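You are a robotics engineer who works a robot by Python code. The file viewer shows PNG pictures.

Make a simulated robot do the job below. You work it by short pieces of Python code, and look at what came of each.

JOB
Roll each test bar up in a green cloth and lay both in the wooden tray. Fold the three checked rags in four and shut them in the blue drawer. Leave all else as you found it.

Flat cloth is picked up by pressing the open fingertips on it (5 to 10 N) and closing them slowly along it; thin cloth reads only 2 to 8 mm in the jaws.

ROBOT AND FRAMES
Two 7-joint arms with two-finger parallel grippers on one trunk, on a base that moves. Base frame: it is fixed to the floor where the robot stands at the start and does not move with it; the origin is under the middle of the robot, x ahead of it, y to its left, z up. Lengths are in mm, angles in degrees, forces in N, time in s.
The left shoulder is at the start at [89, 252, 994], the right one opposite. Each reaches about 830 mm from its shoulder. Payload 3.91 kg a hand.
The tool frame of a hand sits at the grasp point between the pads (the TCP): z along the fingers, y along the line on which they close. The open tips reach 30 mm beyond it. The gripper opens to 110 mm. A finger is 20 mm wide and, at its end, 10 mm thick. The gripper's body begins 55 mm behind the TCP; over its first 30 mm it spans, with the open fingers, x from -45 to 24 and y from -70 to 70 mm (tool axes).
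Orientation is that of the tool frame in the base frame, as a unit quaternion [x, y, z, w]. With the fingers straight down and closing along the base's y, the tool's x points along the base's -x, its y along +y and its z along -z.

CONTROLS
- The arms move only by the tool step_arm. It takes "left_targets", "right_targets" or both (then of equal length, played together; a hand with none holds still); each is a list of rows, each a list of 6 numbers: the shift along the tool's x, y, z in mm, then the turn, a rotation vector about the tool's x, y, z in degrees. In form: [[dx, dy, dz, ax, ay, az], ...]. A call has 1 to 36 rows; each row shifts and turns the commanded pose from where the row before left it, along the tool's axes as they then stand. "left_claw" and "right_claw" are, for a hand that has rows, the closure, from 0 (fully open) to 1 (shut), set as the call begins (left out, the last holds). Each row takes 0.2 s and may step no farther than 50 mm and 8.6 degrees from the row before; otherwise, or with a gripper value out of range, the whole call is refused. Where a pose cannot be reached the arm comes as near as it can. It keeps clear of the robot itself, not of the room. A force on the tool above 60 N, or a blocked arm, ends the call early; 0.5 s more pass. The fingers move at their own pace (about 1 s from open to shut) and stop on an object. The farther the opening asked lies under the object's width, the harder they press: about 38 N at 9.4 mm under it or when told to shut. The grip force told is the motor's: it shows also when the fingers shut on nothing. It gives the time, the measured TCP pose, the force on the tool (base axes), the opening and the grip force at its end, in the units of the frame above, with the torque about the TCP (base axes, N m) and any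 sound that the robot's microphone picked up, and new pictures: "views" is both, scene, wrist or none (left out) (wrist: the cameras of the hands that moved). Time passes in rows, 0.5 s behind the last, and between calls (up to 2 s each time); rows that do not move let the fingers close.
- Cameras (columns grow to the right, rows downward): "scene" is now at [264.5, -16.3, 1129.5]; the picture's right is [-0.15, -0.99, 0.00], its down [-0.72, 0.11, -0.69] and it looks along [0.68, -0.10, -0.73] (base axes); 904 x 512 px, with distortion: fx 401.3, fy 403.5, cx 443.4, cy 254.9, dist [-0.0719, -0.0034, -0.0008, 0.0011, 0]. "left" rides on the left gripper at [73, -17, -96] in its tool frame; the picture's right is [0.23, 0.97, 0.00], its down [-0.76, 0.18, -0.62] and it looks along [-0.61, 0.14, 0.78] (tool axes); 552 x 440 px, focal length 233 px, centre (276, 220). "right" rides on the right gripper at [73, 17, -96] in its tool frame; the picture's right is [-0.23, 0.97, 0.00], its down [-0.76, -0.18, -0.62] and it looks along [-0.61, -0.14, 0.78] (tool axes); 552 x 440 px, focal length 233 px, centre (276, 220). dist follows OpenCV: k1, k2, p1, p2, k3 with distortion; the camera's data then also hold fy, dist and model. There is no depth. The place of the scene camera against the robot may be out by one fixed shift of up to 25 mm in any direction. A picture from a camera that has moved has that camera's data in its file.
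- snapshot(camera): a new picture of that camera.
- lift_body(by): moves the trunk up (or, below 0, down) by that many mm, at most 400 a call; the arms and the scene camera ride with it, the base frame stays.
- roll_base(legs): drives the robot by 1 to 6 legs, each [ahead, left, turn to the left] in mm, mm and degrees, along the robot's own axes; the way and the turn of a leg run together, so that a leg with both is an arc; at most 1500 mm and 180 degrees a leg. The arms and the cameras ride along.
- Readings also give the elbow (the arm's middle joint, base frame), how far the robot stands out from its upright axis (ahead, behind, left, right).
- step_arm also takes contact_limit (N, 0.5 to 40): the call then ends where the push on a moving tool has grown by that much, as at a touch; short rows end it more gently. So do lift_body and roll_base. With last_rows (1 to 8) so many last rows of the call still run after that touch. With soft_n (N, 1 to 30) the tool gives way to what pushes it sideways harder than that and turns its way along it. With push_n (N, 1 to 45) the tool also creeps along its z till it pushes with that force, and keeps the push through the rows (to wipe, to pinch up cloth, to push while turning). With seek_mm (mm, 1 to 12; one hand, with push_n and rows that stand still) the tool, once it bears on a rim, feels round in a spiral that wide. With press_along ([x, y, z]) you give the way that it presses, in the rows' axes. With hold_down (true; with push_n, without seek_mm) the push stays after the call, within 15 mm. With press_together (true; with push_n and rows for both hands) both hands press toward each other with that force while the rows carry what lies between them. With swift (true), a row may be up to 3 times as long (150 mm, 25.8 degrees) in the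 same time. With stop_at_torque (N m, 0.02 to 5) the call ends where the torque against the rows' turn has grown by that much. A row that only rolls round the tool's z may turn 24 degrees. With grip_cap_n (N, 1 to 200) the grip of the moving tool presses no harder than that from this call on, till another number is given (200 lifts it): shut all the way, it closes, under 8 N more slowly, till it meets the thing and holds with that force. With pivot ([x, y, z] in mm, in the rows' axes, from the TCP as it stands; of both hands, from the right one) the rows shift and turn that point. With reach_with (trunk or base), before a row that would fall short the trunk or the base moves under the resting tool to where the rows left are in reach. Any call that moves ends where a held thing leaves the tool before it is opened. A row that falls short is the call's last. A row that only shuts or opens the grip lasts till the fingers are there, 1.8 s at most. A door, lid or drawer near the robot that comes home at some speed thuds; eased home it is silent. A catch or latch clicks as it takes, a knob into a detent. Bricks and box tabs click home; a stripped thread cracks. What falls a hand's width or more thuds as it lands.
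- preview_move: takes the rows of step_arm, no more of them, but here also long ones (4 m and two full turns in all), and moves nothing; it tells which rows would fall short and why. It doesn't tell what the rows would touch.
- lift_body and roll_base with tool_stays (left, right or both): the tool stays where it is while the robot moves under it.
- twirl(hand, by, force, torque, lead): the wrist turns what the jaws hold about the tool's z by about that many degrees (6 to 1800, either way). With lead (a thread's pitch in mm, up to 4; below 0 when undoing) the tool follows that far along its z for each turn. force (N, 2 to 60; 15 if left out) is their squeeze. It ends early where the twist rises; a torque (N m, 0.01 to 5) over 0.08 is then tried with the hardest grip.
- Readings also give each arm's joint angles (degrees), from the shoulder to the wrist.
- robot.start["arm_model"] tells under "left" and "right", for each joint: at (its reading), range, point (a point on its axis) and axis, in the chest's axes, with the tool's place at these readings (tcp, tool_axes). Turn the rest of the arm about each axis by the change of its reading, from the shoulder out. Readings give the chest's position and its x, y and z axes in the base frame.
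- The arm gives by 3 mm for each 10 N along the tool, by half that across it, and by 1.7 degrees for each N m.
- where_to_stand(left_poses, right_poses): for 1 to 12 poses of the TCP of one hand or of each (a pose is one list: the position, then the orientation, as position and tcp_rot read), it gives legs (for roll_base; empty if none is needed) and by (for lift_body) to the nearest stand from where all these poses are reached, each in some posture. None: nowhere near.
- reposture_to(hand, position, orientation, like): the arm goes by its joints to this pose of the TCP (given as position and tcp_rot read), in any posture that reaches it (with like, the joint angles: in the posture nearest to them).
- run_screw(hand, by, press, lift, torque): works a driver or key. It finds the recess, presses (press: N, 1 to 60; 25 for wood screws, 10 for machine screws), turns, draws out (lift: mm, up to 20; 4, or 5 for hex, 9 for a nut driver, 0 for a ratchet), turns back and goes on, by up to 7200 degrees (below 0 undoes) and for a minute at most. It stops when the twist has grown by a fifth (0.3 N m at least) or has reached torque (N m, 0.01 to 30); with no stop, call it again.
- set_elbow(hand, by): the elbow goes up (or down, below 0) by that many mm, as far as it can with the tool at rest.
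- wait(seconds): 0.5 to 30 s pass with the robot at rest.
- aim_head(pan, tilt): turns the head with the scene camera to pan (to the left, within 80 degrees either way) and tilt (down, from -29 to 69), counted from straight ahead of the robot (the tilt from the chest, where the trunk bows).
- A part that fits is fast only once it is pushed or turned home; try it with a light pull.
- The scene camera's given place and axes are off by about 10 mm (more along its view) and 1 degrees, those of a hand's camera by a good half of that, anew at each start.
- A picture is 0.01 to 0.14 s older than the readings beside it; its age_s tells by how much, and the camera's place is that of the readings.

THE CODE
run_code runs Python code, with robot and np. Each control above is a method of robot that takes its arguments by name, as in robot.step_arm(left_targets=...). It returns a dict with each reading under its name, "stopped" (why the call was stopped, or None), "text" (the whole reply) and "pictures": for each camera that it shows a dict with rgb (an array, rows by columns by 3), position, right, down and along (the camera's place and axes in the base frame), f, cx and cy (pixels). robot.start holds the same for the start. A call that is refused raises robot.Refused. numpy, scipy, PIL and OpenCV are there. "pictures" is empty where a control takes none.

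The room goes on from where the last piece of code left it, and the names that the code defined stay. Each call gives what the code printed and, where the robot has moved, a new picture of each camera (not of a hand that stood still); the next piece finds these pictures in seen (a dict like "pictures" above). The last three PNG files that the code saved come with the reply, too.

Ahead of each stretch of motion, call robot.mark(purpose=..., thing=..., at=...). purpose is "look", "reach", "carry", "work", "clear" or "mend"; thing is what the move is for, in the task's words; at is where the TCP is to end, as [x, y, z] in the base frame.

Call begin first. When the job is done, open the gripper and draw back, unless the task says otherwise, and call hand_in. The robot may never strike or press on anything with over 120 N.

Request:
begin()

```text
The code runs in /workdir/runs/start0.
clock: 0.0
left_position: [574.5, 112.7, 1001.3]
left_tcp_rot: [-0.001, 1.0, -0.001, 0.002]
left_wrist_force: [0.0, 0.0, 0.0]
left_moment: [0.0, 0.0, 0.0]
left_gripper_width: 109.9
left_gripper_force: 0.1
left_joint angles: [152.0, 21.2, -96.3, 75.9, 112.6, -98.8, 55.3]
left_elbow: [378.9, 344.9, 1132.1]
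right_position: [514.3, -307.1, 933.8]
right_tcp_rot: [0.002, 1.0, 0.004, 0.003]
right_wrist_force: [0.0, 0.0, 0.0]
right_moment: [0.0, 0.0, 0.0]
right_gripper_width: 109.9
right_gripper_force: 0.1
right_joint angles: [149.0, 55.8, -98.0, 102.7, 104.9, -97.4, 47.2]
right_elbow: [284.9, -510.9, 1073.0]
trunk travel left (down, up): [-253.0, 261.0]
robot x, y, heading: [1.8, 3.1, -0.1]
stands out: [630.0, 320.0, 420.0, 580.0]
chest position: [72.5, 0.1, 1006.1]
chest axes: [[0.8087, 0.0, -0.5883], [0.0, 1.0, 0.0], [0.5883, 0.0, 0.8087]]
head pan, tilt: [-8.7, 46.6]
at 0 s; pictures: scene, right, left
```

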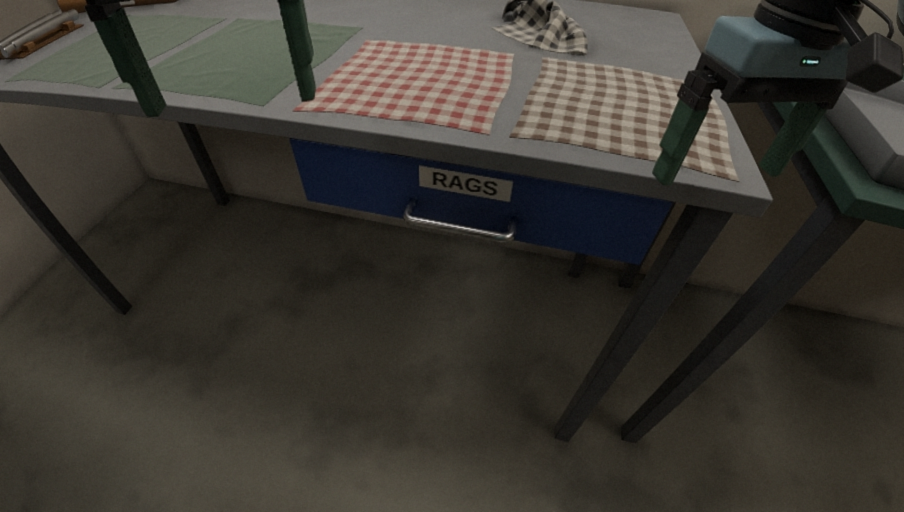

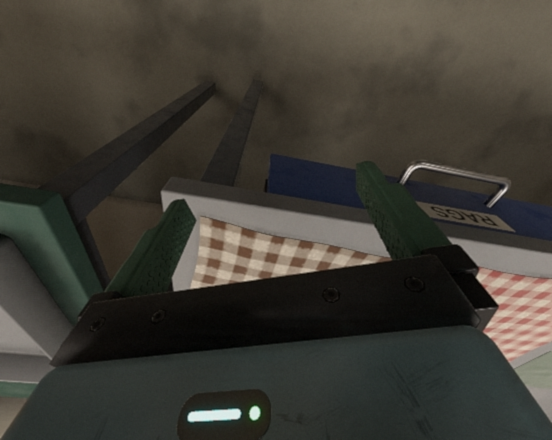

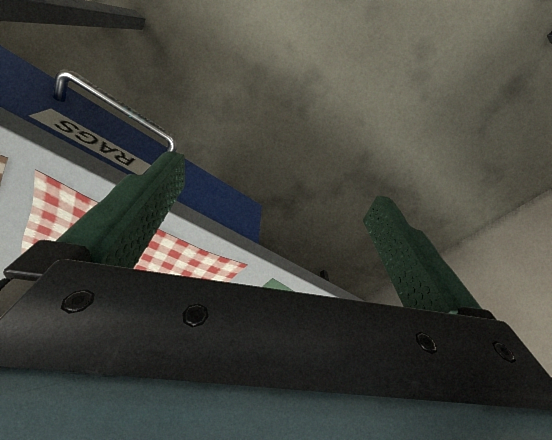

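```python
import numpy as np, cv2, json
from PIL import Image
s=robot.start
for k,v in s.items():
    if k=='pictures':
        for c,p in v.items():
            print(c,{a:(b if a!='rgb' else b.shape) for a,b in p.items()})
    elif k!='text': print(k,v)
print([m for m in dir(robot) if not m.startswith('_')])
P0=s['pictures']
robot.mark(purpose="look",thing="bench with cloths, test bars and tray",at=[574.5,112.7,1001.3])
r=robot.aim_head(pan=12,tilt=26)
print(r['text'])
P1=r['pictures']['scene']
print({a:(b if a!='rgb' else b.shape) for a,b in P1.items()})
```

```text
stopped None
clock 0.0
left_position [574.5, 112.7, 1001.3]
left_tcp_rot [-0.001, 1.0, -0.001, 0.002]
left_wrist_force [0.0, 0.0, 0.0]
left_moment [0.0, 0.0, 0.0]
left_gripper_width 109.9
left_gripper_force 0.1
left_joint angles [152.0, 21.2, -96.3, 75.9, 112.6, -98.8, 55.3]
left_elbow [378.9, 344.9, 1132.1]
right_position [514.3, -307.1, 933.8]
right_tcp_rot [0.002, 1.0, 0.004, 0.003]
right_wrist_force [0.0, 0.0, 0.0]
right_moment [0.0, 0.0, 0.0]
right_gripper_width 109.9
right_gripper_force 0.1
right_joint angles [149.0, 55.8, -98.0, 102.7, 104.9, -97.4, 47.2]
right_elbow [284.9, -510.9, 1073.0]
trunk travel left (down, up) [-253.0, 261.0]
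robot x, y, heading [1.8, 3.1, -0.1]
stands out [630.0, 320.0, 420.0, 580.0]
chest position [72.5, 0.1, 1006.1]
chest axes [[0.8087, 0.0, -0.5883], [0.0, 1.0, 0.0], [0.5883, 0.0, 0.8087]]
head pan, tilt [-8.7, 46.6]
scene {'position': array([ 264.5,  -16.3, 1129.5]), 'right': array([-0.1509, -0.9886,  0.    ]), 'down': array([-0.7181,  0.1096, -0.6872]), 'along': array([ 0.6794, -0.1037, -0.7264]), 'f': 401.3, 'cx': 443.4, 'cy': 254.9, 'fy': 403.5, 'dist': array([-0.0719, -0.0034, -0.0008,  0.0011,  0.    ]), 'model': 'radial', 'age_s': 0.055, 'rgb': (512, 904, 3)}
right {'position': array([ 441.3, -290.8, 1028.5]), 'right': array([0.2304, 0.9731, 0.0079]), 'down': array([ 0.7568, -0.1844,  0.627 ]), 'along': array([ 0.6117, -0.1385, -0.7789]), 'f': 232.6, 'cx': 276.0, 'cy': 220.0, 'age_s': 0.037, 'rgb': (440, 552, 3)}
left {'position': array([ 501.4,   96.2, 1096.8]), 'right': array([-0.229 ,  0.9734, -0.002 ]), 'down': array([0.7596, 0.1801, 0.6249]), 'along': array([ 0.6086,  0.1416, -0.7806]), 'f': 232.6, 'cx': 276.0, 'cy': 220.0, 'age_s': 0.033, 'rgb': (440, 552, 3)}
arm_model {'left': {'at': [152.01, 21.25, -96.33, 75.93, 112.63, -98.8, 55.27], 'range': [[-66.0, 170.0], [-23.0, 147.0], [-147.0, 147.0], [2.0, 144.0], [-164.0, 164.0], [-115.0, 115.0], [-172.0, 172.0]], 'point': [[20.0, 182.0, 0.0], [20.0, 252.0, 0.0], [63.7, 288.2, 82.2], [173.6, 344.8, 281.9], [220.2, 282.5, 348.9], [296.4, 113.2, 444.7], [328.9, 113.1, 400.3]], 'axis': [[0.0, -1.0, 0.0], [-0.883, 0.0, 0.4694], [-0.4375, -0.3624, -0.823], [0.8589, 0.1027, -0.5018], [-0.3648, 0.8104, -0.4585], [-0.6624, -0.5719, -0.4839], [-0.5909, 0.0016, 0.8068]], 'slides': [False, False, False, False, False, False, False], 'tcp': [408.7, 112.9, 291.4], 'tool_axes': [[-0.8068, -0.0026, -0.5909], [-0.0011, 1.0, -0.0029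], [0.5909, -0.0016, -0.8068]]}, 'right': {'at': [149.0, 55.82, -97.95, 102.73, 104.93, -97.44, 47.23], 'range': [[-66.0, 170.0], [-23.0, 147.0], [-147.0, 147.0], [2.0, 144.0], [-164.0, 164.0], [-115.0, 115.0], [-172.0, 172.0]], 'point': [[20.0, -182.0, 0.0], [20.0, -252.0, 0.0], [48.9, -334.6, 48.1], [132.5, -510.6, 179.2], [190.1, -459.9, 247.5], [286.9, -308.4, 354.0], [319.6, -308.1, 309.7]], 'axis': [[0.0, -1.0, 0.0], [0.8572, 0.0, -0.515], [0.2893, -0.8273, 0.4816], [-0.79, 0.0777, 0.6081], [0.4634, 0.7251, 0.5094], [0.5914, -0.6812, 0.4316], [0.5943, 0.0064, -0.8042]], 'slides': [False, False, False, False, False, False, False], 'tcp': [399.8, -307.2, 201.2], 'tool_axes': [[-0.8042, 0.0028, -0.5943], [-0.0015, 1.0, 0.0069], [0.5943, 0.0064, -0.8042]]}}
['Refused', 'start']
clock: 1.2
left_position: [574.5, 112.7, 1001.3]
left_tcp_rot: [-0.002, 1.0, -0.001, 0.002]
left_wrist_force: [0.1, 0.1, 0.1]
left_moment: [0.0, 0.01, -0.01]
left_gripper_width: 109.9
left_gripper_force: 0.1
left_joint angles: [152.0, 21.2, -96.3, 75.9, 112.6, -98.8, 55.3]
left_elbow: [378.9, 344.9, 1132.1]
right_position: [514.3, -307.1, 933.8]
right_tcp_rot: [0.002, 1.0, 0.004, 0.003]
right_wrist_force: [0.0, 0.0, 0.0]
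right_moment: [0.0, 0.0, 0.0]
right_gripper_width: 109.9
right_gripper_force: 0.1
right_joint angles: [149.0, 55.8, -98.0, 102.7, 104.9, -97.4, 47.2]
right_elbow: [284.9, -510.9, 1073.0]
trunk travel left (down, up): [-253.0, 261.0]
robot x, y, heading: [1.8, 3.1, -0.1]
stands out: [630.0, 320.0, 420.0, 580.0]
chest position: [72.5, 0.1, 1006.1]
chest axes: [[0.8087, 0.0, -0.5883], [0.0, 1.0, 0.0], [0.5883, 0.0, 0.8087]]
head pan, tilt: [11.9, 25.9]
{'position': array([ 283.4,   26.4, 1172.4]), 'right': array([ 0.2063, -0.9785,  0.    ]), 'down': array([-0.4275, -0.0902, -0.8995]), 'along': array([ 0.8801,  0.1856, -0.4369]), 'f': 401.3, 'cx': 443.4, 'cy': 254.9, 'fy': 403.5, 'dist': array([-0.0719, -0.0034, -0.0008,  0.0011,  0.    ]), 'model': 'radial', 'age_s': 0.026, 'rgb': (512, 904, 3)}
at 1 s; pictures: scene
```

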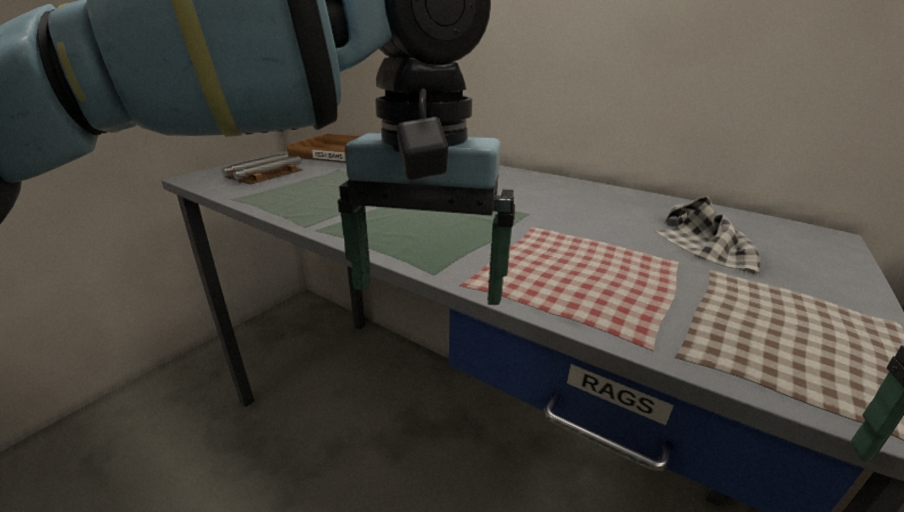

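```python
from scipy.spatial.transform import Rotation as Rot
from scipy.optimize import least_squares
np.set_printoptions(precision=1,suppress=True,linewidth=160)
def ray(P,uv):
    uv=np.array(uv,float).reshape(-1,1,2)
    K=np.array([[P['f'],0,P['cx']],[0,P.get('fy',P['f']),P['cy']],[0,0,1]])
    d=np.array(P.get('dist',np.zeros(5)),float)
    n=cv2.undistortPointsIter(uv,K,d,None,None,(cv2.TERM_CRITERIA_COUNT|cv2.TERM_CRITERIA_EPS,50,1e-9)).reshape(-1,2)
    v=n[:,:1]*P['right']+n[:,1:]*P['down']+P['along']
    return v/np.linalg.norm(v,axis=1,keepdims=True)
def onz(P,uv,z):
    v=ray(P,uv); p=np.array(P['position'])
    o=p+v*((z-p[2])/v[:,2:3])
    return o[0] if np.ndim(uv)==1 else o
def proj(P,X):
    X=np.array(X,float); one=X.ndim==1; X=X.reshape(-1,3)-P['position']
    z=X@P['along']; x=X@P['right']/z; y=X@P['down']/z
    k1,k2,p1,p2,k3=P.get('dist',np.zeros(5))
    r2=x*x+y*y; f=1+k1*r2+k2*r2**2+k3*r2**3
    xd=x*f+2*p1*x*y+p2*(r2+2*x*x); yd=y*f+p1*(r2+2*y*y)+2*p2*x*y
    o=np.stack([P['f']*xd+P['cx'],P.get('fy',P['f'])*yd+P['cy']],1)
    bad=(z<=1)|(r2>3.2)
    o[bad]=-1e4
    return o[0] if one else o
def tri(obs):
    A=np.zeros((3,3));b=np.zeros(3)
    for P,uv in obs:
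        v=ray(P,uv)[0];M=np.eye(3)-np.outer(v,v);A+=M;b+=M@P['position']
    X=np.linalg.solve(A,b)
    return X,[np.round(proj(P,X)-uv,1) for P,uv in obs]
def crop(P,box,sc,name,gain=1.0):
    im=P['rgb'] if isinstance(P,dict) else P
    x0,y0,x1,y1=box
    c=cv2.resize(im[y0:y1,x0:x1],None,fx=sc,fy=sc,interpolation=cv2.INTER_CUBIC)
    c=np.clip(c.astype(float)*gain,0,255).astype(np.uint8).copy()
    st=10 if max(x1-x0,y1-y0)<=130 else (20 if max(x1-x0,y1-y0)<=320 else 50)
    for x in range((x0//st+1)*st,x1,st):
        X=int((x-x0+.5)*sc);cv2.line(c,(X,0),(X,8),(255,255,0),1);cv2.putText(c,str(x),(X-12,20),0,0.38,(255,255,0),1)
    for y in range((y0//st+1)*st,y1,st):
        Y=int((y-y0+.5)*sc);cv2.line(c,(0,Y),(8,Y),(255,255,0),1);cv2.putText(c,str(y),(10,Y+4),0,0.38,(255,255,0),1)
    Image.fromarray(c).save(name)
print(tri([(P0['scene'],(293,110)),(P1,(460,285)),(P0['left'],(248,265))]))
print(tri([(P0['scene'],(489,135)),(P1,(653,350)),(P0['left'],(35,169))]))
print(tri([(P0['scene'],(740,181)),(P0['right'],(200,216))]))
print(tri([(P0['scene'],(773,200)),(P0['right'],(165,177))]))
print(tri([(P0['scene'],(513,201)),(P1,(668,424)),(P0['right'],(429,205)),(P0['left'],(52,109))]))
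crop(P1,(150,110,450,260),4,'a.png',1.3)
crop(P1,(620,170,904,330),4,'b.png',1.3)
```

```text
(array([749.3, 104.9, 895.8]), [array([-5.3,  3.4]), array([-2.4,  1.4]), array([-8.1,  3.3])])
(array([ 669. , -128.5,  883.4]), [array([-2.8,  4.6]), array([-2.3,  3.1]), array([-11.2,   5.4])])
(array([ 533.5, -365. ,  896.2]), [array([3.6, 3.2]), array([4.6, 4.7])])
(array([ 493.3, -366.1,  906.3]), [array([3.7, 1.7]), array([5.5, 3.4])])
(array([ 633. , -153.7,  810.6]), [array([-4.9,  4.8]), array([-2.7,  3.3]), array([-0.3,  0.3]), array([-12.6,   3.5])])
at 1 s; pictures: a.png, b.png
```

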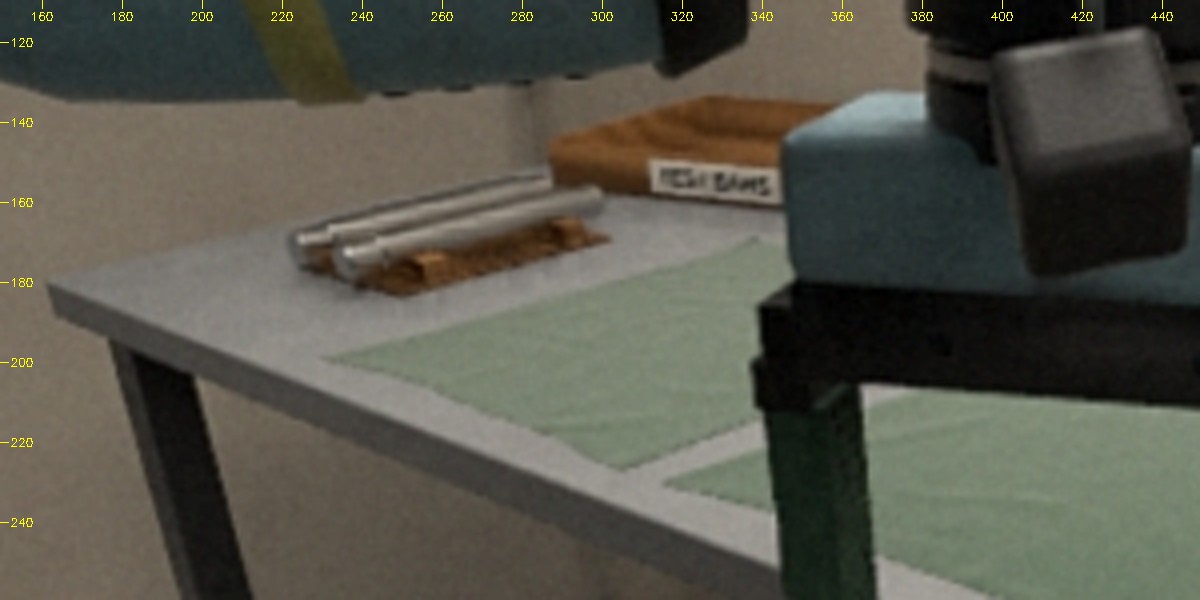

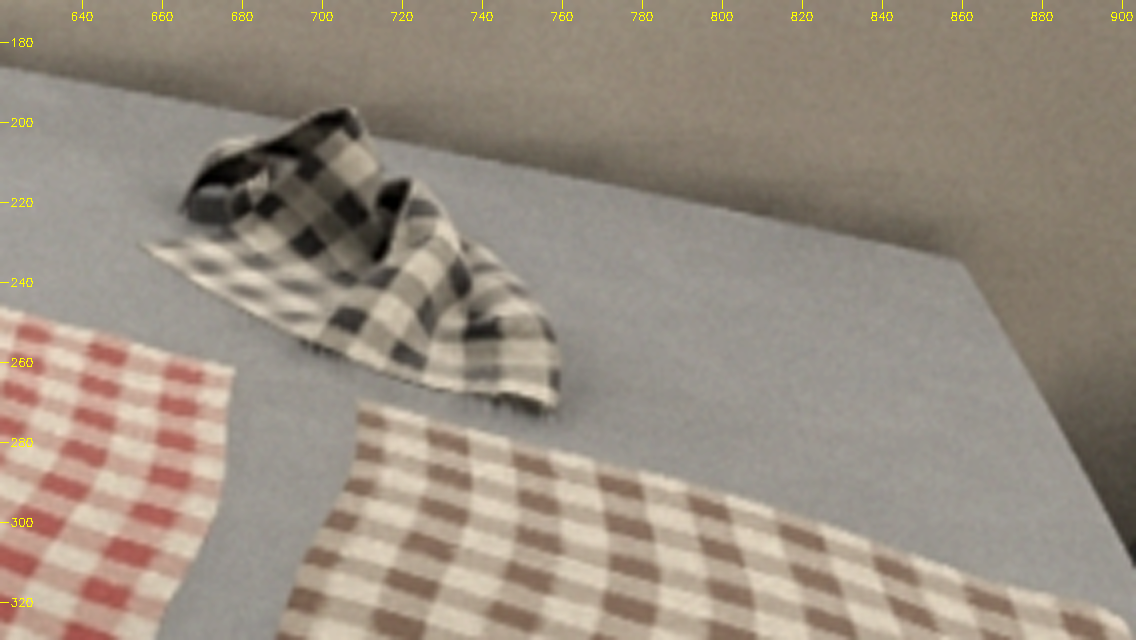

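```python
def topview(P,z,xr,yr,sc=1.0,name=None,gain=1.2,grid=50,frame=None):
    # image: up=+x, left=+y (in 'frame' if given: (origin2, angle_deg))
    xs=np.arange(xr[1],xr[0],-1/sc); ys=np.arange(yr[1],yr[0],-1/sc)
    X,Y=np.meshgrid(xs,ys,indexing='ij')
    pts=np.stack([X.ravel(),Y.ravel(),np.full(X.size,float(z))],1)
    if frame is not None: pts=frame(pts)
    uv=proj(P,pts).astype(np.float32).reshape(X.shape+(2,))
    im=cv2.remap(P['rgb'],uv[...,0],uv[...,1],cv2.INTER_CUBIC)
    im=np.clip(im*float(gain),0,255).astype(np.uint8)
    raw=im.copy()
    if grid:
        ov=im.copy()
        for x in range(int(np.ceil(xr[0]/grid))*grid,int(xr[1]),grid):
            r=int(round((xr[1]-x)*sc));cv2.line(ov,(0,r),(im.shape[1],r),(0,255,255),1);cv2.putText(im,str(x),(2,r-2),0,0.4,(255,255,0),1);cv2.putText(ov,str(x),(2,r-2),0,0.4,(255,255,0),1)
        for y in range(int(np.ceil(yr[0]/grid))*grid,int(yr[1]),grid):
            c=int(round((yr[1]-y)*sc));cv2.line(ov,(c,0),(c,im.shape[0]),(0,255,255),1);cv2.putText(im,str(y),(c+2,12),0,0.4,(255,255,0),1);cv2.putText(ov,str(y),(c+2,12),0,0.4,(255,255,0),1)
        im=cv2.addWeighted(im,0.72,ov,0.28,0)
    if name: Image.fromarray(im).save(name)
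    return im if grid else raw
for P in (P0['scene'],P1):
    for h in ('left','right'):
        p=np.array(s[h+'_position']);R=Rot.from_quat(s[h+'_tcp_rot']).as_matrix()
        print(h,[proj(P,p+R@[0,y,30]) for y in(60,-60)])
for h in ('left','right'):
    p=np.array(s[h+'_position']);R=Rot.from_quat(s[h+'_tcp_rot']).as_matrix()
    print(h,[proj(P0[h],p+R@[0,y,30]) for y in(60,-60)])
topview(P1,870,(400,1800),(-600,1300),0.6,'a.png',grid=100)
crop(P0['scene'],(600,60,860,230),5,'b.png',1.6)
crop(P1,(320,190,540,320),5,'c.png',1.6)
```

```text
left [array([153.1, 138.2]), array([301.2, 122.2])]
right [array([652.6, 199.3]), array([761.1, 190.3])]
left [array([354.1, 301.8]), array([482.9, 317. ])]
right [array([849.7, 470.3]), array([-10000., -10000.])]
left [array([363.8, 206. ]), array([175.4, 168. ])]
right [array([376.7, 167.8]), array([187.3, 205.9])]
at 1 s; pictures: a.png, b.png, c.png
```

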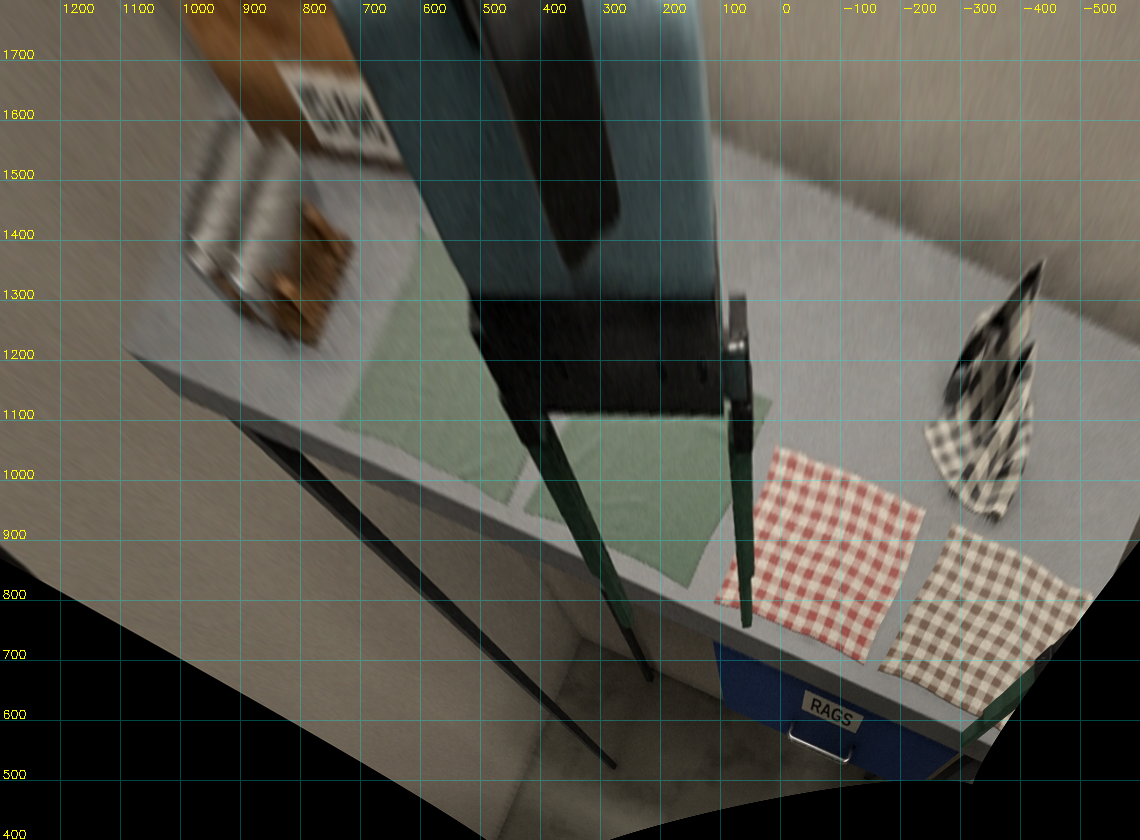

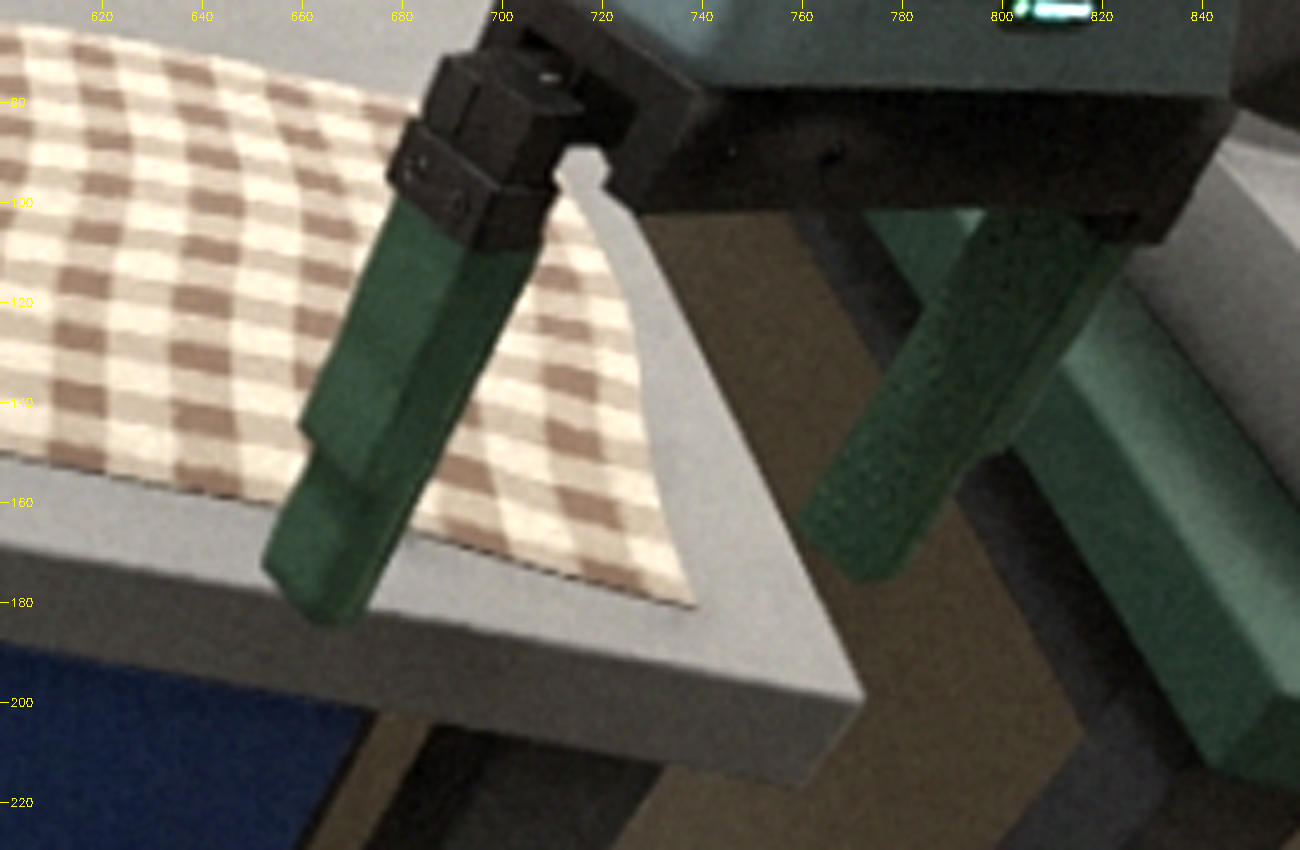

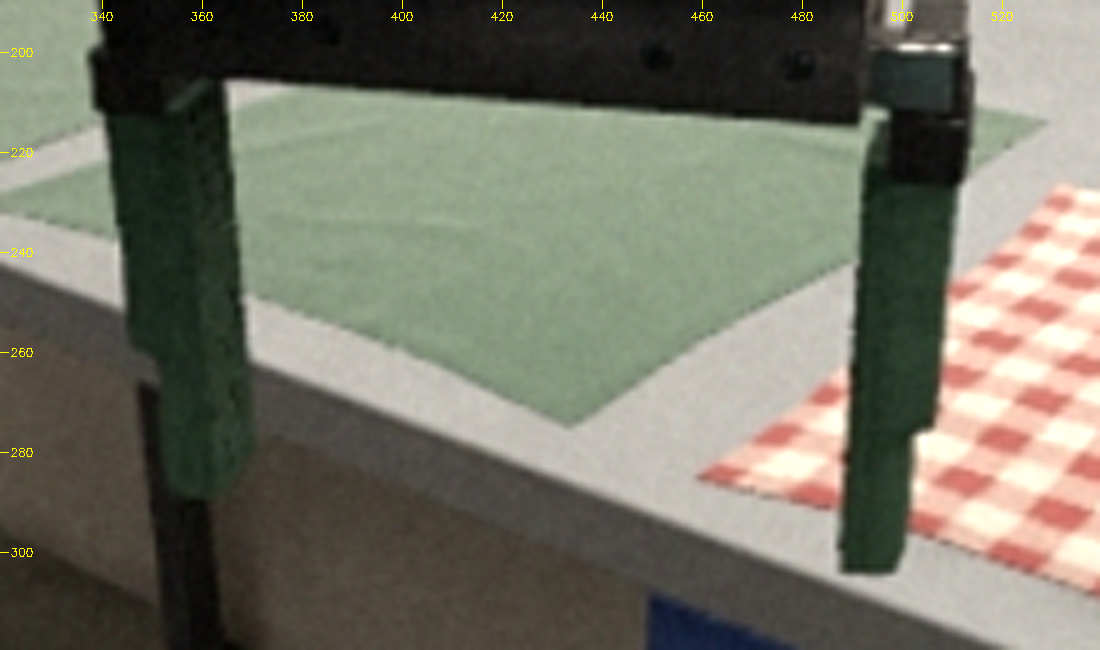

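```python
crop(P0['left'],(0,40,420,300),3,'a.png',1.8)
crop(P0['right'],(130,130,552,320),3,'b.png',1.8)
crop(P0['scene'],(100,20,560,250),3,'c.png',1.6)
```

```text
at 1 s; pictures: a.png, b.png, c.png
```

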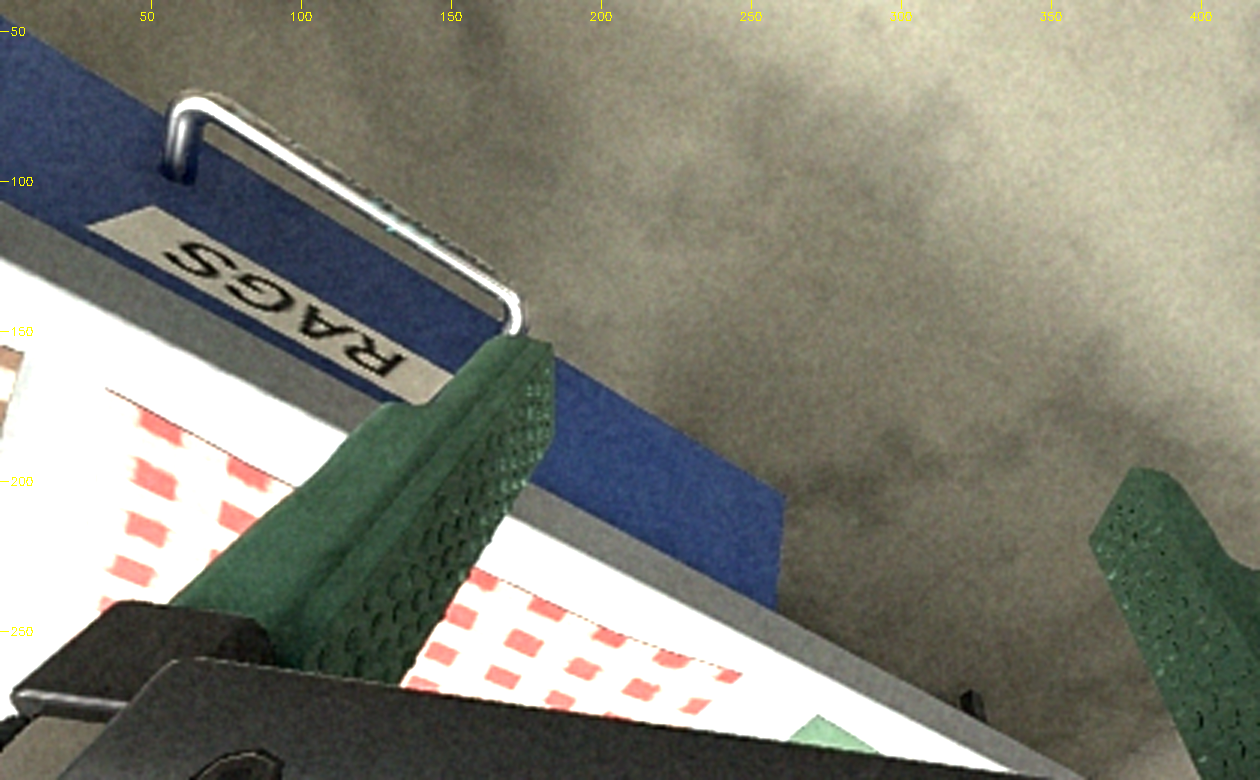

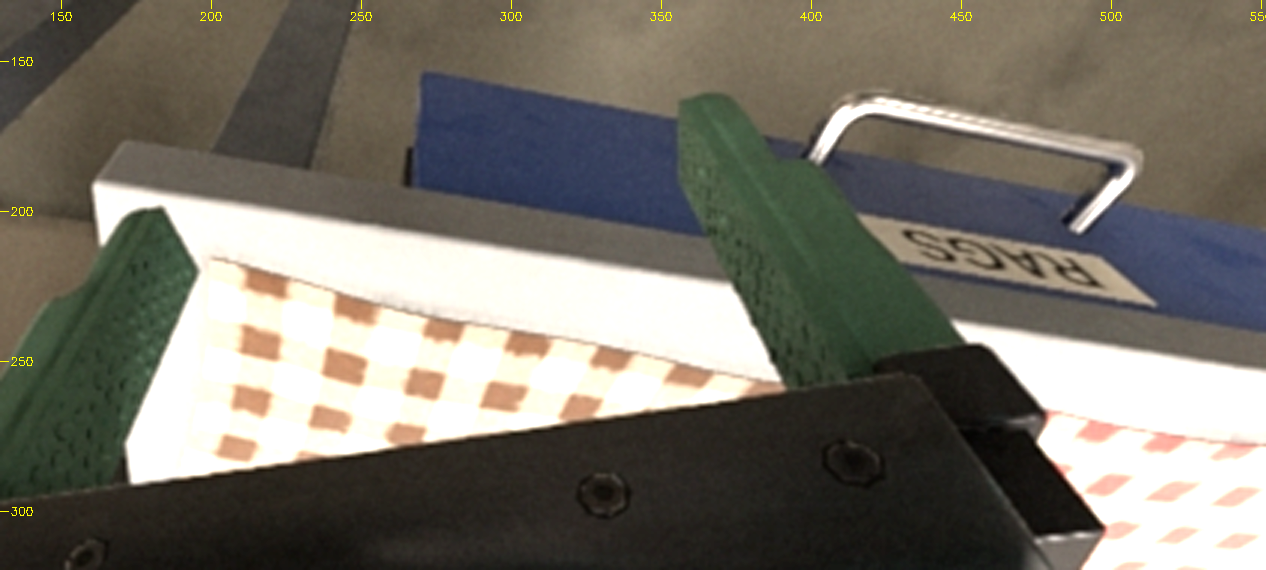

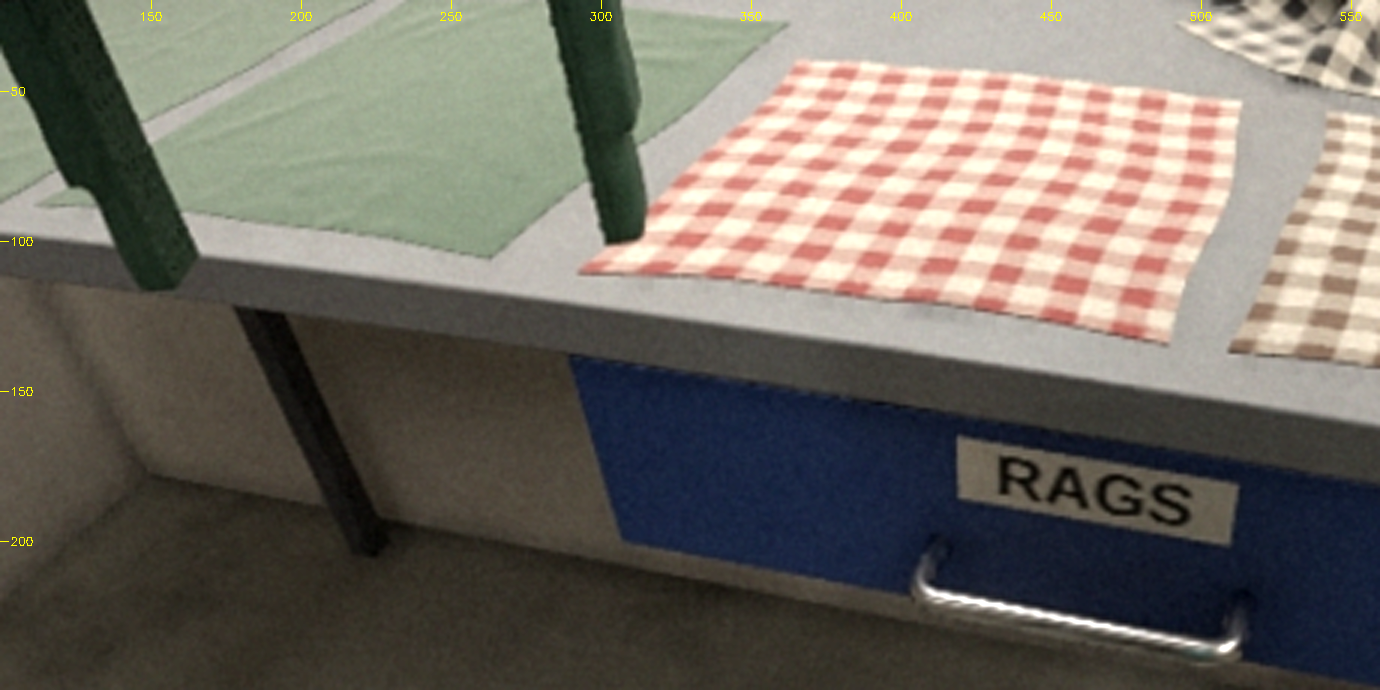

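```python
def tag(P,r,cam):
    P=dict(P); P['cam']=cam; P['base']=np.array(r['robot x, y, heading']); P['chest']=np.array(r['chest axes'])
    for h in('left','right'):
        P[h+'_p']=np.array(r[h+'_position']);P[h+'_R']=Rot.from_quat(r[h+'_tcp_rot']).as_matrix();P[h+'_w']=r[h+'_gripper_width']
    return P
S0=tag(P0['scene'],s,'scene');L0=tag(P0['left'],s,'left');R0=tag(P0['right'],s,'right');S1=tag(P1,r,'scene')
CAL={'scene':np.zeros(9),'left':np.zeros(6),'right':np.zeros(6)}
def cor(P,cal=None):
    c=(cal or CAL)[P['cam']]
    A=np.stack([P['right'],P['down'],P['along']],1)
    U,_,Vt=np.linalg.svd(A);A=U@Vt
    p=np.array(P['position'])+A@c[:3]
    if P['cam']=='scene': p=p+Rot.from_euler('z',P['base'][2],degrees=True).apply(c[6:9])
    A=A@Rot.from_rotvec(np.radians(c[3:6])).as_matrix()
    Q=dict(P);Q.update(position=p,right=A[:,0],down=A[:,1],along=A[:,2]);return Q
feats={ # name: (on table?, obs)
 'redFL':(1,[(S0,(292.5,110.3)),(S1,(459,285)),(L0,(248,265))]),
 'redFR':(1,[(S0,(489.5,134)),(S1,(653,350)),(L0,(35,169)),(R0,(478,266))]),
 'brFL':(1,[(S0,(509,137)),(S1,(676,356)),(L0,(8,156))]),
 'brFR':(1,[(S0,(739,180.5)),(R0,(200,215.5))]),
 'g1FR':(1,[(S0,(263.5,105.5)),(S1,(433.5,275)),(L0,(272,278))]),
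 'corner':(1,[(S0,(772.5,199)),(R0,(160,191))]),
 'redBR':(1,[(S0,(513.5,53.5)),(S1,(678,261.5))]),
 'brBL':(1,[(S0,(542,57)),(S1,(709,269))]),
 'g1BR':(1,[(S0,(363,27)),(S1,(529,214))]),
 'cornerlow':(0,[(S0,(760,217)),(R0,(171,176.5))]),
 'labBR':(0,[(S0,(510,201.5)),(S1,(667,424)),(L0,(50,108))]),
 'labTR':(0,[(S0,(512.5,181)),(S1,(672.5,404)),(L0,(28.5,116))]),
 'labTL':(0,[(S0,(418.5,165)),(S1,(570,364)),(R0,(516,231.5))]),
 'drBL':(0,[(S0,(307,199)),(L0,(261.5,205))]),
 'drBR':(0,[(S0,(642,264)),(R0,(270.5,153.5))]),
}
tips=[(L0,'left',(10,-55,30),(183.5,154)),(L0,'left',(-10,-55,30),(184,185)),(L0,'left',(10,55,30),(377,195)),(L0,'left',(-10,55,30),(363,220)),
 (R0,'right',(10,55,30),(356,163)),(R0,'right',(-10,55,30),(356,190)),(R0,'right',(10,-55,30),(184,199)),(R0,'right',(-10,-55,30),(196,220)),
 (S0,'left',(10,55,30),(159,116)),(S0,'left',(-10,55,30),(166,105)),(S0,'left',(10,-55,30),(301.5,101)),
 (S1,'left',(10,55,30),(364,289)),(S1,'left',(-10,55,30),(370.5,280)),(S1,'left',(10,-55,30),(487.5,304)),
 (S0,'right',(10,-55,30),(770,176)),(S0,'right',(-10,-55,30),(759,165)),(S0,'right',(-10,65,30),(652,173)),(S0,'right',(10,55,30),(671,184.5))]
def runBA(feats,tips,ztab=None,z0=880):
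    names=list(feats)
    X0=[tri([(cor(P),uv) for P,uv in feats[n][1]])[0] if not feats[n][0] else onz(cor(feats[n][1][0][0]),feats[n][1][0][1],z0) for n in names]
    x0=np.r_[CAL['scene'],CAL['left'],CAL['right'],z0,np.zeros(6),np.ravel(X0)]
    def un(x): return {'scene':x[:9],'left':x[9:15],'right':x[15:21]}
    def f(x):
        cal=un(x);res=[];X=x[28:].reshape(-1,3);cache={}
        def C(P):
            if id(P) not in cache: cache[id(P)]=cor(P,cal)
            return cache[id(P)]
        for n,p in zip(names,X):
            if feats[n][0]: res.append([(p[2]-x[21])/1.0])
            for P,uv in feats[n][1]: res.append((proj(C(P),p)-uv)/1.0)
        for P,h,t,uv in tips:
            off=0 if P['cam']==h else (x[22:25] if h=='left' else x[25:28])
            res.append((proj(C(P),P[h+'_p']+off+P[h+'_R']@np.array(t,float))-uv)/1.5)
        res+= [x[:3]/[7,7,12],x[3:6]/0.8,x[6:9]/12,x[9:12]/[4,4,7],x[12:15]/.5,x[15:18]/[4,4,7],x[18:21]/.5,x[22:28]/1.0]
        if ztab is not None: res.append([(x[21]-ztab)/1.0])
        return np.concatenate(res)
    o=least_squares(f,x0,loss='soft_l1',f_scale=2)
    return un(o.x),o.x[21],dict(zip(names,o.x[28:].reshape(-1,3))),o
cal,zt,X,o=runBA(feats,tips)
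print(cal,zt,np.sqrt(np.mean(o.fun**2)));print(X);print(o.fun)
```

```text
{'scene': array([-0.3,  7.5,  3.6, -0.3,  0.9, -0.1, -4.6, 13.7, -6.9]), 'left': array([-2.4, -1.7,  9.8,  0.4, -0.6,  0. ]), 'right': array([ 6.5, -2.6, -3.7,  0.4, -0.5, -0.2])} 869.1125057181947 0.5702935048695785
{'redFL': array([764.1, 110.8, 869. ]), 'redFR': array([ 666.8, -125.3,  869.9]), 'brFL': array([ 658.9, -148. ,  868.8]), 'brFR': array([ 542.8, -376.5,  869.2]), 'g1FR': array([784.7, 151.1, 869.1]), 'corner': array([ 512. , -397. ,  868.7]), 'redBR': array([ 910.6, -227.4,  869.1]), 'brBL': array([ 892.5, -270.1,  869.1]), 'g1BR': array([1078.7,   14.8,  869.1]), 'cornerlow': array([ 513.1, -398.9,  841.6]), 'labBR': array([ 630.7, -151.4,  794.7]), 'labTR': array([ 630.8, -149.8,  826.3]), 'labTL': array([688.8, -43.6, 817.1]), 'drBL': array([751.8, 120.5, 733.9]), 'drBR': array([ 556.6, -320.1,  730.7])}
[-0.1 -0.3 -0.2  0.2  0.1 -0.1 -0.1  0.8 -0.9 -0.3 -0.5 -0.9 -0.3 -0.2 -1.  -1.6 -0.3 -0.1 -0.2 -0.9  0.7 -0.8  0.5  0.1  0.4  0.9  0.4  0.6 -0.1 -0.3 -0.1
  1.   0.1  0.5 -0.  -0.4  0.7 -0.5  0.5 -0.2  0.   0.   0.3  0.  -0.3  0.  -0.1  0.1  0.1 -0.1  0.  -0.1  0.2  0.2 -0.2  0.   0.   0.   0.   0.1 -0.4 -0.
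  0.2  0.2 -0.1 -0.3 -0.4  0.9 -0.2  0.6 -0.5  0.2  1.4  0.1 -0.3  0.2  0.8  0.2 -0.1  0.2 -0.1 -0.2 -0.2 -0.2 -0.2  0.3 -0.2  0.4  0.9 -0.2 -0.6 -0.9  0.2
  0.5 -0.7  0.9  0.8 -1.2 -0.7 -0.2  1.  -0.2  0.   0.7 -0.8  0.1  0.5 -0.5  0.9  0.3 -0.5 -0.3  0.1  0.3  1.1 -1.3  0.2 -0.4 -0.7  0.9  0.1 -0.   1.1  0.3
 -0.4  1.1 -0.1 -0.4  1.1 -0.6 -0.6 -0.4  1.4  0.7 -1.1  0.1  1.6 -0.6 -0.5  0.9 -1.1 -0.4  0.1  0.2  0.3  0.1 -0.2  0.5]
at 1 s; pictures: none, as the robot has not moved
```

```python
CAL=cal; ZT=869.0
a=onz(cor(S1),(161.5,180.5),ZT); c0=X['corner']
e=onz(cor(S0),[(0,92),(100,102),(300,122),(500,152),(772.5,199)],ZT);print(a,e)
ang=np.degrees(np.arctan2(-(a-c0)[0],(a-c0)[1]));print(ang,np.linalg.norm(a-c0))
BO=np.array([c0[0],c0[1],0.]);BA=ang
def setB(o,a):
    global BO,BA,RB
    BO=np.array([o[0],o[1],0.]);BA=a;RB=Rot.from_euler('z',a,degrees=True).as_matrix()
setB(c0,ang)
def W(p): return np.array(p,float)@RB.T+BO      # bench -> base
def B(p): return (np.array(p,float)-BO)@RB      # base -> bench
print(B(e)); print({k:B(v) for k,v in X.items()}); print('robot',B([1.8,3.1,0]))
for n,uv in dict(g2FL=(231,199),g2FR=(305,227),g1FL=(316,230),g2BL=(339,169),rackFR=(250,183),rackBR=(302,169),trayFL=(288,159),backR=(860,235)).items(): print(n,B(onz(cor(S1),uv,ZT)))
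topview(cor(S1),ZT,(-100,800),(-100,1750),0.65,'a.png',grid=100,frame=W)
print(B(onz(cor(S0),[(126,310),(563,437),(223,203),(146,178),(0,318),(630,440)],0)))
```

```text
[1139.   992.3  869. ] [[ 972.1  652.7  869. ]
 [ 853.5  401.2  869. ]
 [ 730.5   97.7  869. ]
 [ 628.5 -129.   869. ]
 [ 511.  -395.   869. ]]
-24.28836595598859 1524.2286120267452
[[ -12.4 1146.1  869. ]
 [ -17.   868.   869. ]
 [  -4.4  540.8  869. ]
 [  -4.1  292.2  869. ]
 [  -1.7    1.4  869. ]]
{'redFL': array([ 20.9, 566.6, 869. ]), 'redFR': array([ 29.3, 311.4, 869.9]), 'brFL': array([ 31.5, 287.4, 868.8]), 'brFR': array([ 19.7,  31.4, 869.2]), 'g1FR': array([ 23.1, 611.8, 869.1]), 'corner': array([  0. ,   0. , 868.7]), 'redBR': array([293.6, 318.6, 869.1]), 'brBL': array([294.6, 272.2, 869.1]), 'g1BR': array([347.2, 608.5, 869.1]), 'cornerlow': array([  1.8,  -1.2, 841.6]), 'labBR': array([  7.2, 272.7, 794.7]), 'labTR': array([  6.6, 274.2, 826.3]), 'labTL': array([ 15.8, 394.9, 817.1]), 'drBL': array([  5.7, 570.4, 733.9]), 'drBR': array([  9. ,  88.4, 730.7])}
robot [-629.6  154.8    0. ]
g2FL [  30.8 1202.5  869. ]
g2FR [ 26.8 920.8 869. ]
g1FL [ 29.8 891.9 869. ]
g2BL [ 361.1 1205.8  869. ]
rackFR [ 129.4 1287.5  869. ]
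rackBR [ 298.6 1294.7  869. ]
trayFL [ 352.5 1439.9  869. ]
backR [673.3  -1.9 869. ]
[[  59.2 1516.2    0. ]
 [  51.4   23.5    0. ]
 [ 652.9 1529.6    0. ]
 [ 713.7 2033.7    0. ]
 [-134.6 2002.1    0. ]
 [  87.5 -158.4    0. ]]
at 1 s; pictures: a.png
```

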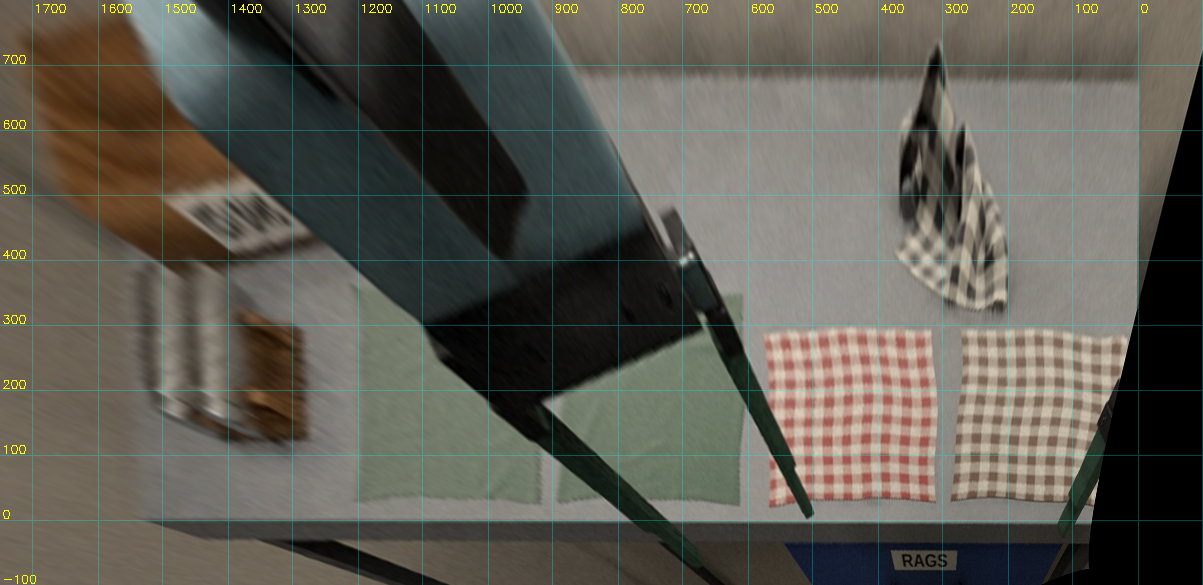

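```python
ST={}
def upd(r):
    ST.update({k:v for k,v in r.items() if k not in('pictures','text')})
    for c,P in r.get('pictures',{}).items(): PIC[c]=tag(P,r,c)
    return r
PIC={}
upd(r)
def brief(r=None):
    r=r or ST
    o=f"t={r['clock']} stop={r.get('stopped')}"
    for h in('left','right'):
        R=RB.T@Rot.from_quat(r[h+'_tcp_rot']).as_matrix()
        o+=f"\n {h} B={B(r[h+'_position'])} z={np.round(R[:,2]*100)} y={np.round(R[:,1]*100)} F={np.array(r[h+'_wrist_force'])@RB} w={r[h+'_gripper_width']} g={r[h+'_gripper_force']} q={np.round(r[h+'_joint angles'])}"
    for k in r:
        if 'sound' in k or 'heard' in k: o+=f"\n {k}: {r[k]}"
    print(o)
robot.mark(purpose="reach",thing="test bars and green cloths",at=W([-10,1170,1200]).tolist())
r=upd(robot.lift_body(by=200));print(r['text'])
```

```text
clock: 4.3
left_position: [574.8, 112.9, 1199.0]
left_tcp_rot: [-0.002, 1.0, -0.002, 0.001]
left_wrist_force: [-0.2, 0.2, 0.1]
left_moment: [-0.04, -0.04, -0.01]
left_gripper_width: 109.9
left_gripper_force: 0.0
left_joint angles: [119.2, 13.9, -68.6, 62.0, 87.1, -114.8, 49.4]
left_elbow: [369.1, 305.0, 1261.0]
right_position: [514.6, -306.8, 1131.7]
right_tcp_rot: [0.002, 1.0, 0.004, 0.003]
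right_wrist_force: [-0.2, -0.1, 0.0]
right_moment: [0.01, -0.02, 0.01]
right_gripper_width: 109.9
right_gripper_force: 0.0
right_joint angles: [105.2, 47.2, -61.1, 92.1, 87.6, -114.9, 43.8]
right_elbow: [291.0, -478.1, 1190.9]
trunk travel left (down, up): [-453.0, 61.0]
robot x, y, heading: [1.9, 3.1, -0.1]
stands out: [630.0, 280.0, 380.0, 560.0]
chest position: [27.1, -0.1, 1203.7]
chest axes: [[0.9398, 0.0, -0.3417], [0.0, 1.0, 0.0], [0.3417, 0.0, 0.9398]]
head pan, tilt: [11.9, 25.9]
at 4 s; pictures: scene, right, left
```

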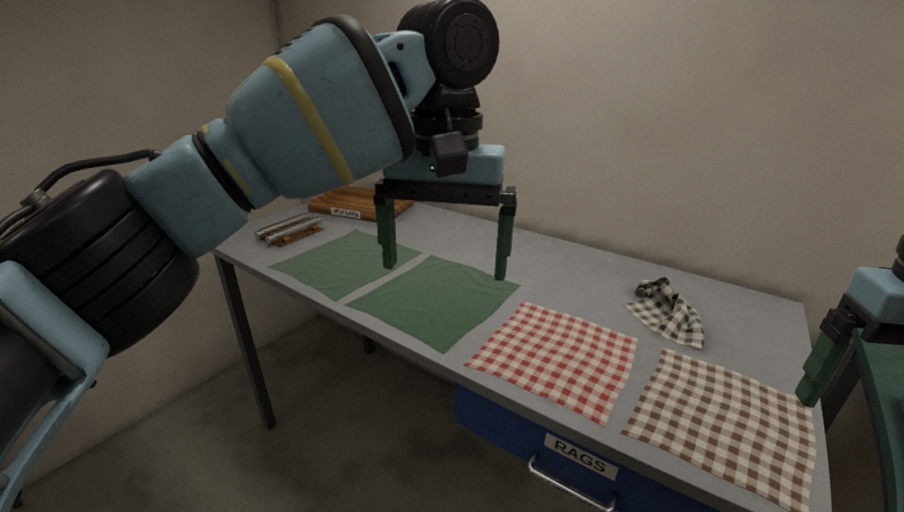

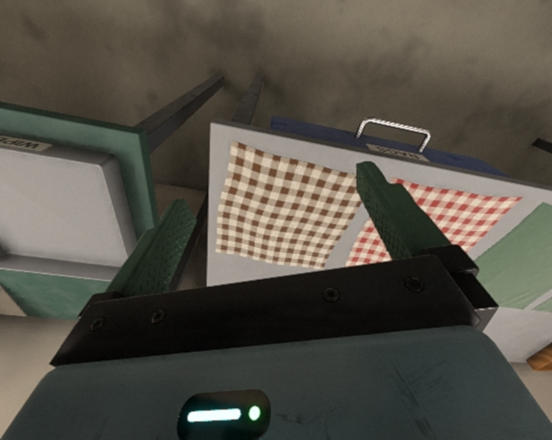

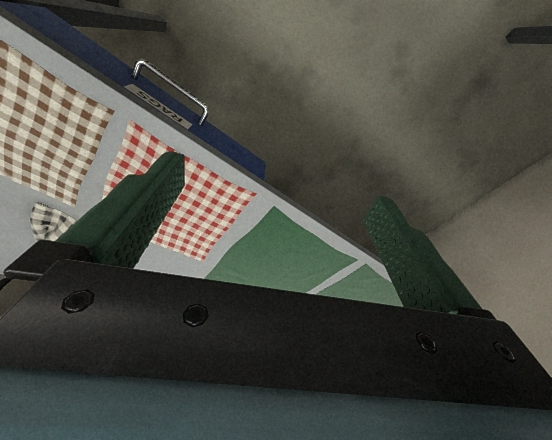

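```python
S2=tag(seen['scene'],r,'scene');L2=tag(seen['left'],r,'left');R2=tag(seen['right'],r,'right')
def rect(P,xr,yr,sc=1.0,z=None):
    return topview(cor(P),ZT if z is None else z,xr,yr,sc,None,gain=1.0,grid=0,frame=W)
def autofeat(Pref,others,pts,half=22,sr=14,z=None):
    out={};z=ZT if z is None else z
    for (u,v) in pts:
        T=cv2.cvtColor(rect(Pref,(u-half,u+half),(v-half,v+half),2,z),cv2.COLOR_RGB2GRAY).astype(np.float32)
        obs=[(Pref,proj(cor(Pref),W([u,v,z])))]
        for P in others:
            I=cv2.cvtColor(rect(P,(u-half-sr,u+half+sr),(v-half-sr,v+half+sr),2,z),cv2.COLOR_RGB2GRAY).astype(np.float32)
            m=cv2.matchTemplate(I,T,cv2.TM_CCOEFF_NORMED);_,mx,_,(cx,cy)=cv2.minMaxLoc(m)
            if mx>0.86 and 0<cx<m.shape[1]-1 and 0<cy<m.shape[0]-1:
                obs.append((P,proj(cor(P),W([u-(cy-2*sr)/2,v-(cx-2*sr)/2,z]))))
        if len(obs)>1: out[f'f{id(Pref)%1000}_{u}_{v}']=(1,obs)
    return out
pts=[(u,v) for u in(50,120,200,270) for v in(55,150,250,340,440,540)]
af=autofeat(S2,[S0,S1,L0,R0,L2,R2],pts,sr=12)
print([(k,len(v[1])) for k,v in af.items()])
f2=dict(feats);f2.update(af)
cal,zt,X,o=runBA(f2,tips,z0=ZT)
print(cal,zt,np.sqrt(np.mean(o.fun**2)))
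CAL=cal;ZT=zt
ims=[topview(cor(P),ZT,(-50,700),(-50,1600),0.6,None,grid=100,frame=W) for P in(S2,R2,L2)]
Image.fromarray(np.vstack(ims)).save('a.png')
crop(S2,(200,170,440,290),5,'b.png',1.4)
```

```text
[('f144_50_150', 5), ('f144_50_250', 4), ('f144_50_340', 5), ('f144_50_440', 5), ('f144_50_540', 5), ('f144_120_55', 2), ('f144_120_150', 4), ('f144_120_250', 5), ('f144_120_340', 3), ('f144_120_440', 4), ('f144_120_540', 3), ('f144_200_55', 2), ('f144_200_150', 4), ('f144_200_250', 5), ('f144_200_340', 4), ('f144_200_440', 3), ('f144_200_540', 4), ('f144_270_55', 3), ('f144_270_150', 4), ('f144_270_250', 5), ('f144_270_340', 3), ('f144_270_440', 3), ('f144_270_540', 4)]
{'scene': array([-0.2,  5.9,  5.1, -0.8,  0.8, -0. , -5. , 13.6, -4.4]), 'left': array([-4.4, -1. ,  9.6,  0.6,  0.2,  0.2]), 'right': array([ 4.8, -2.8, -3.9,  0.4,  0.1, -0.5])} 864.811659406943 0.7169613960389397
at 4 s; pictures: a.png, b.png
```

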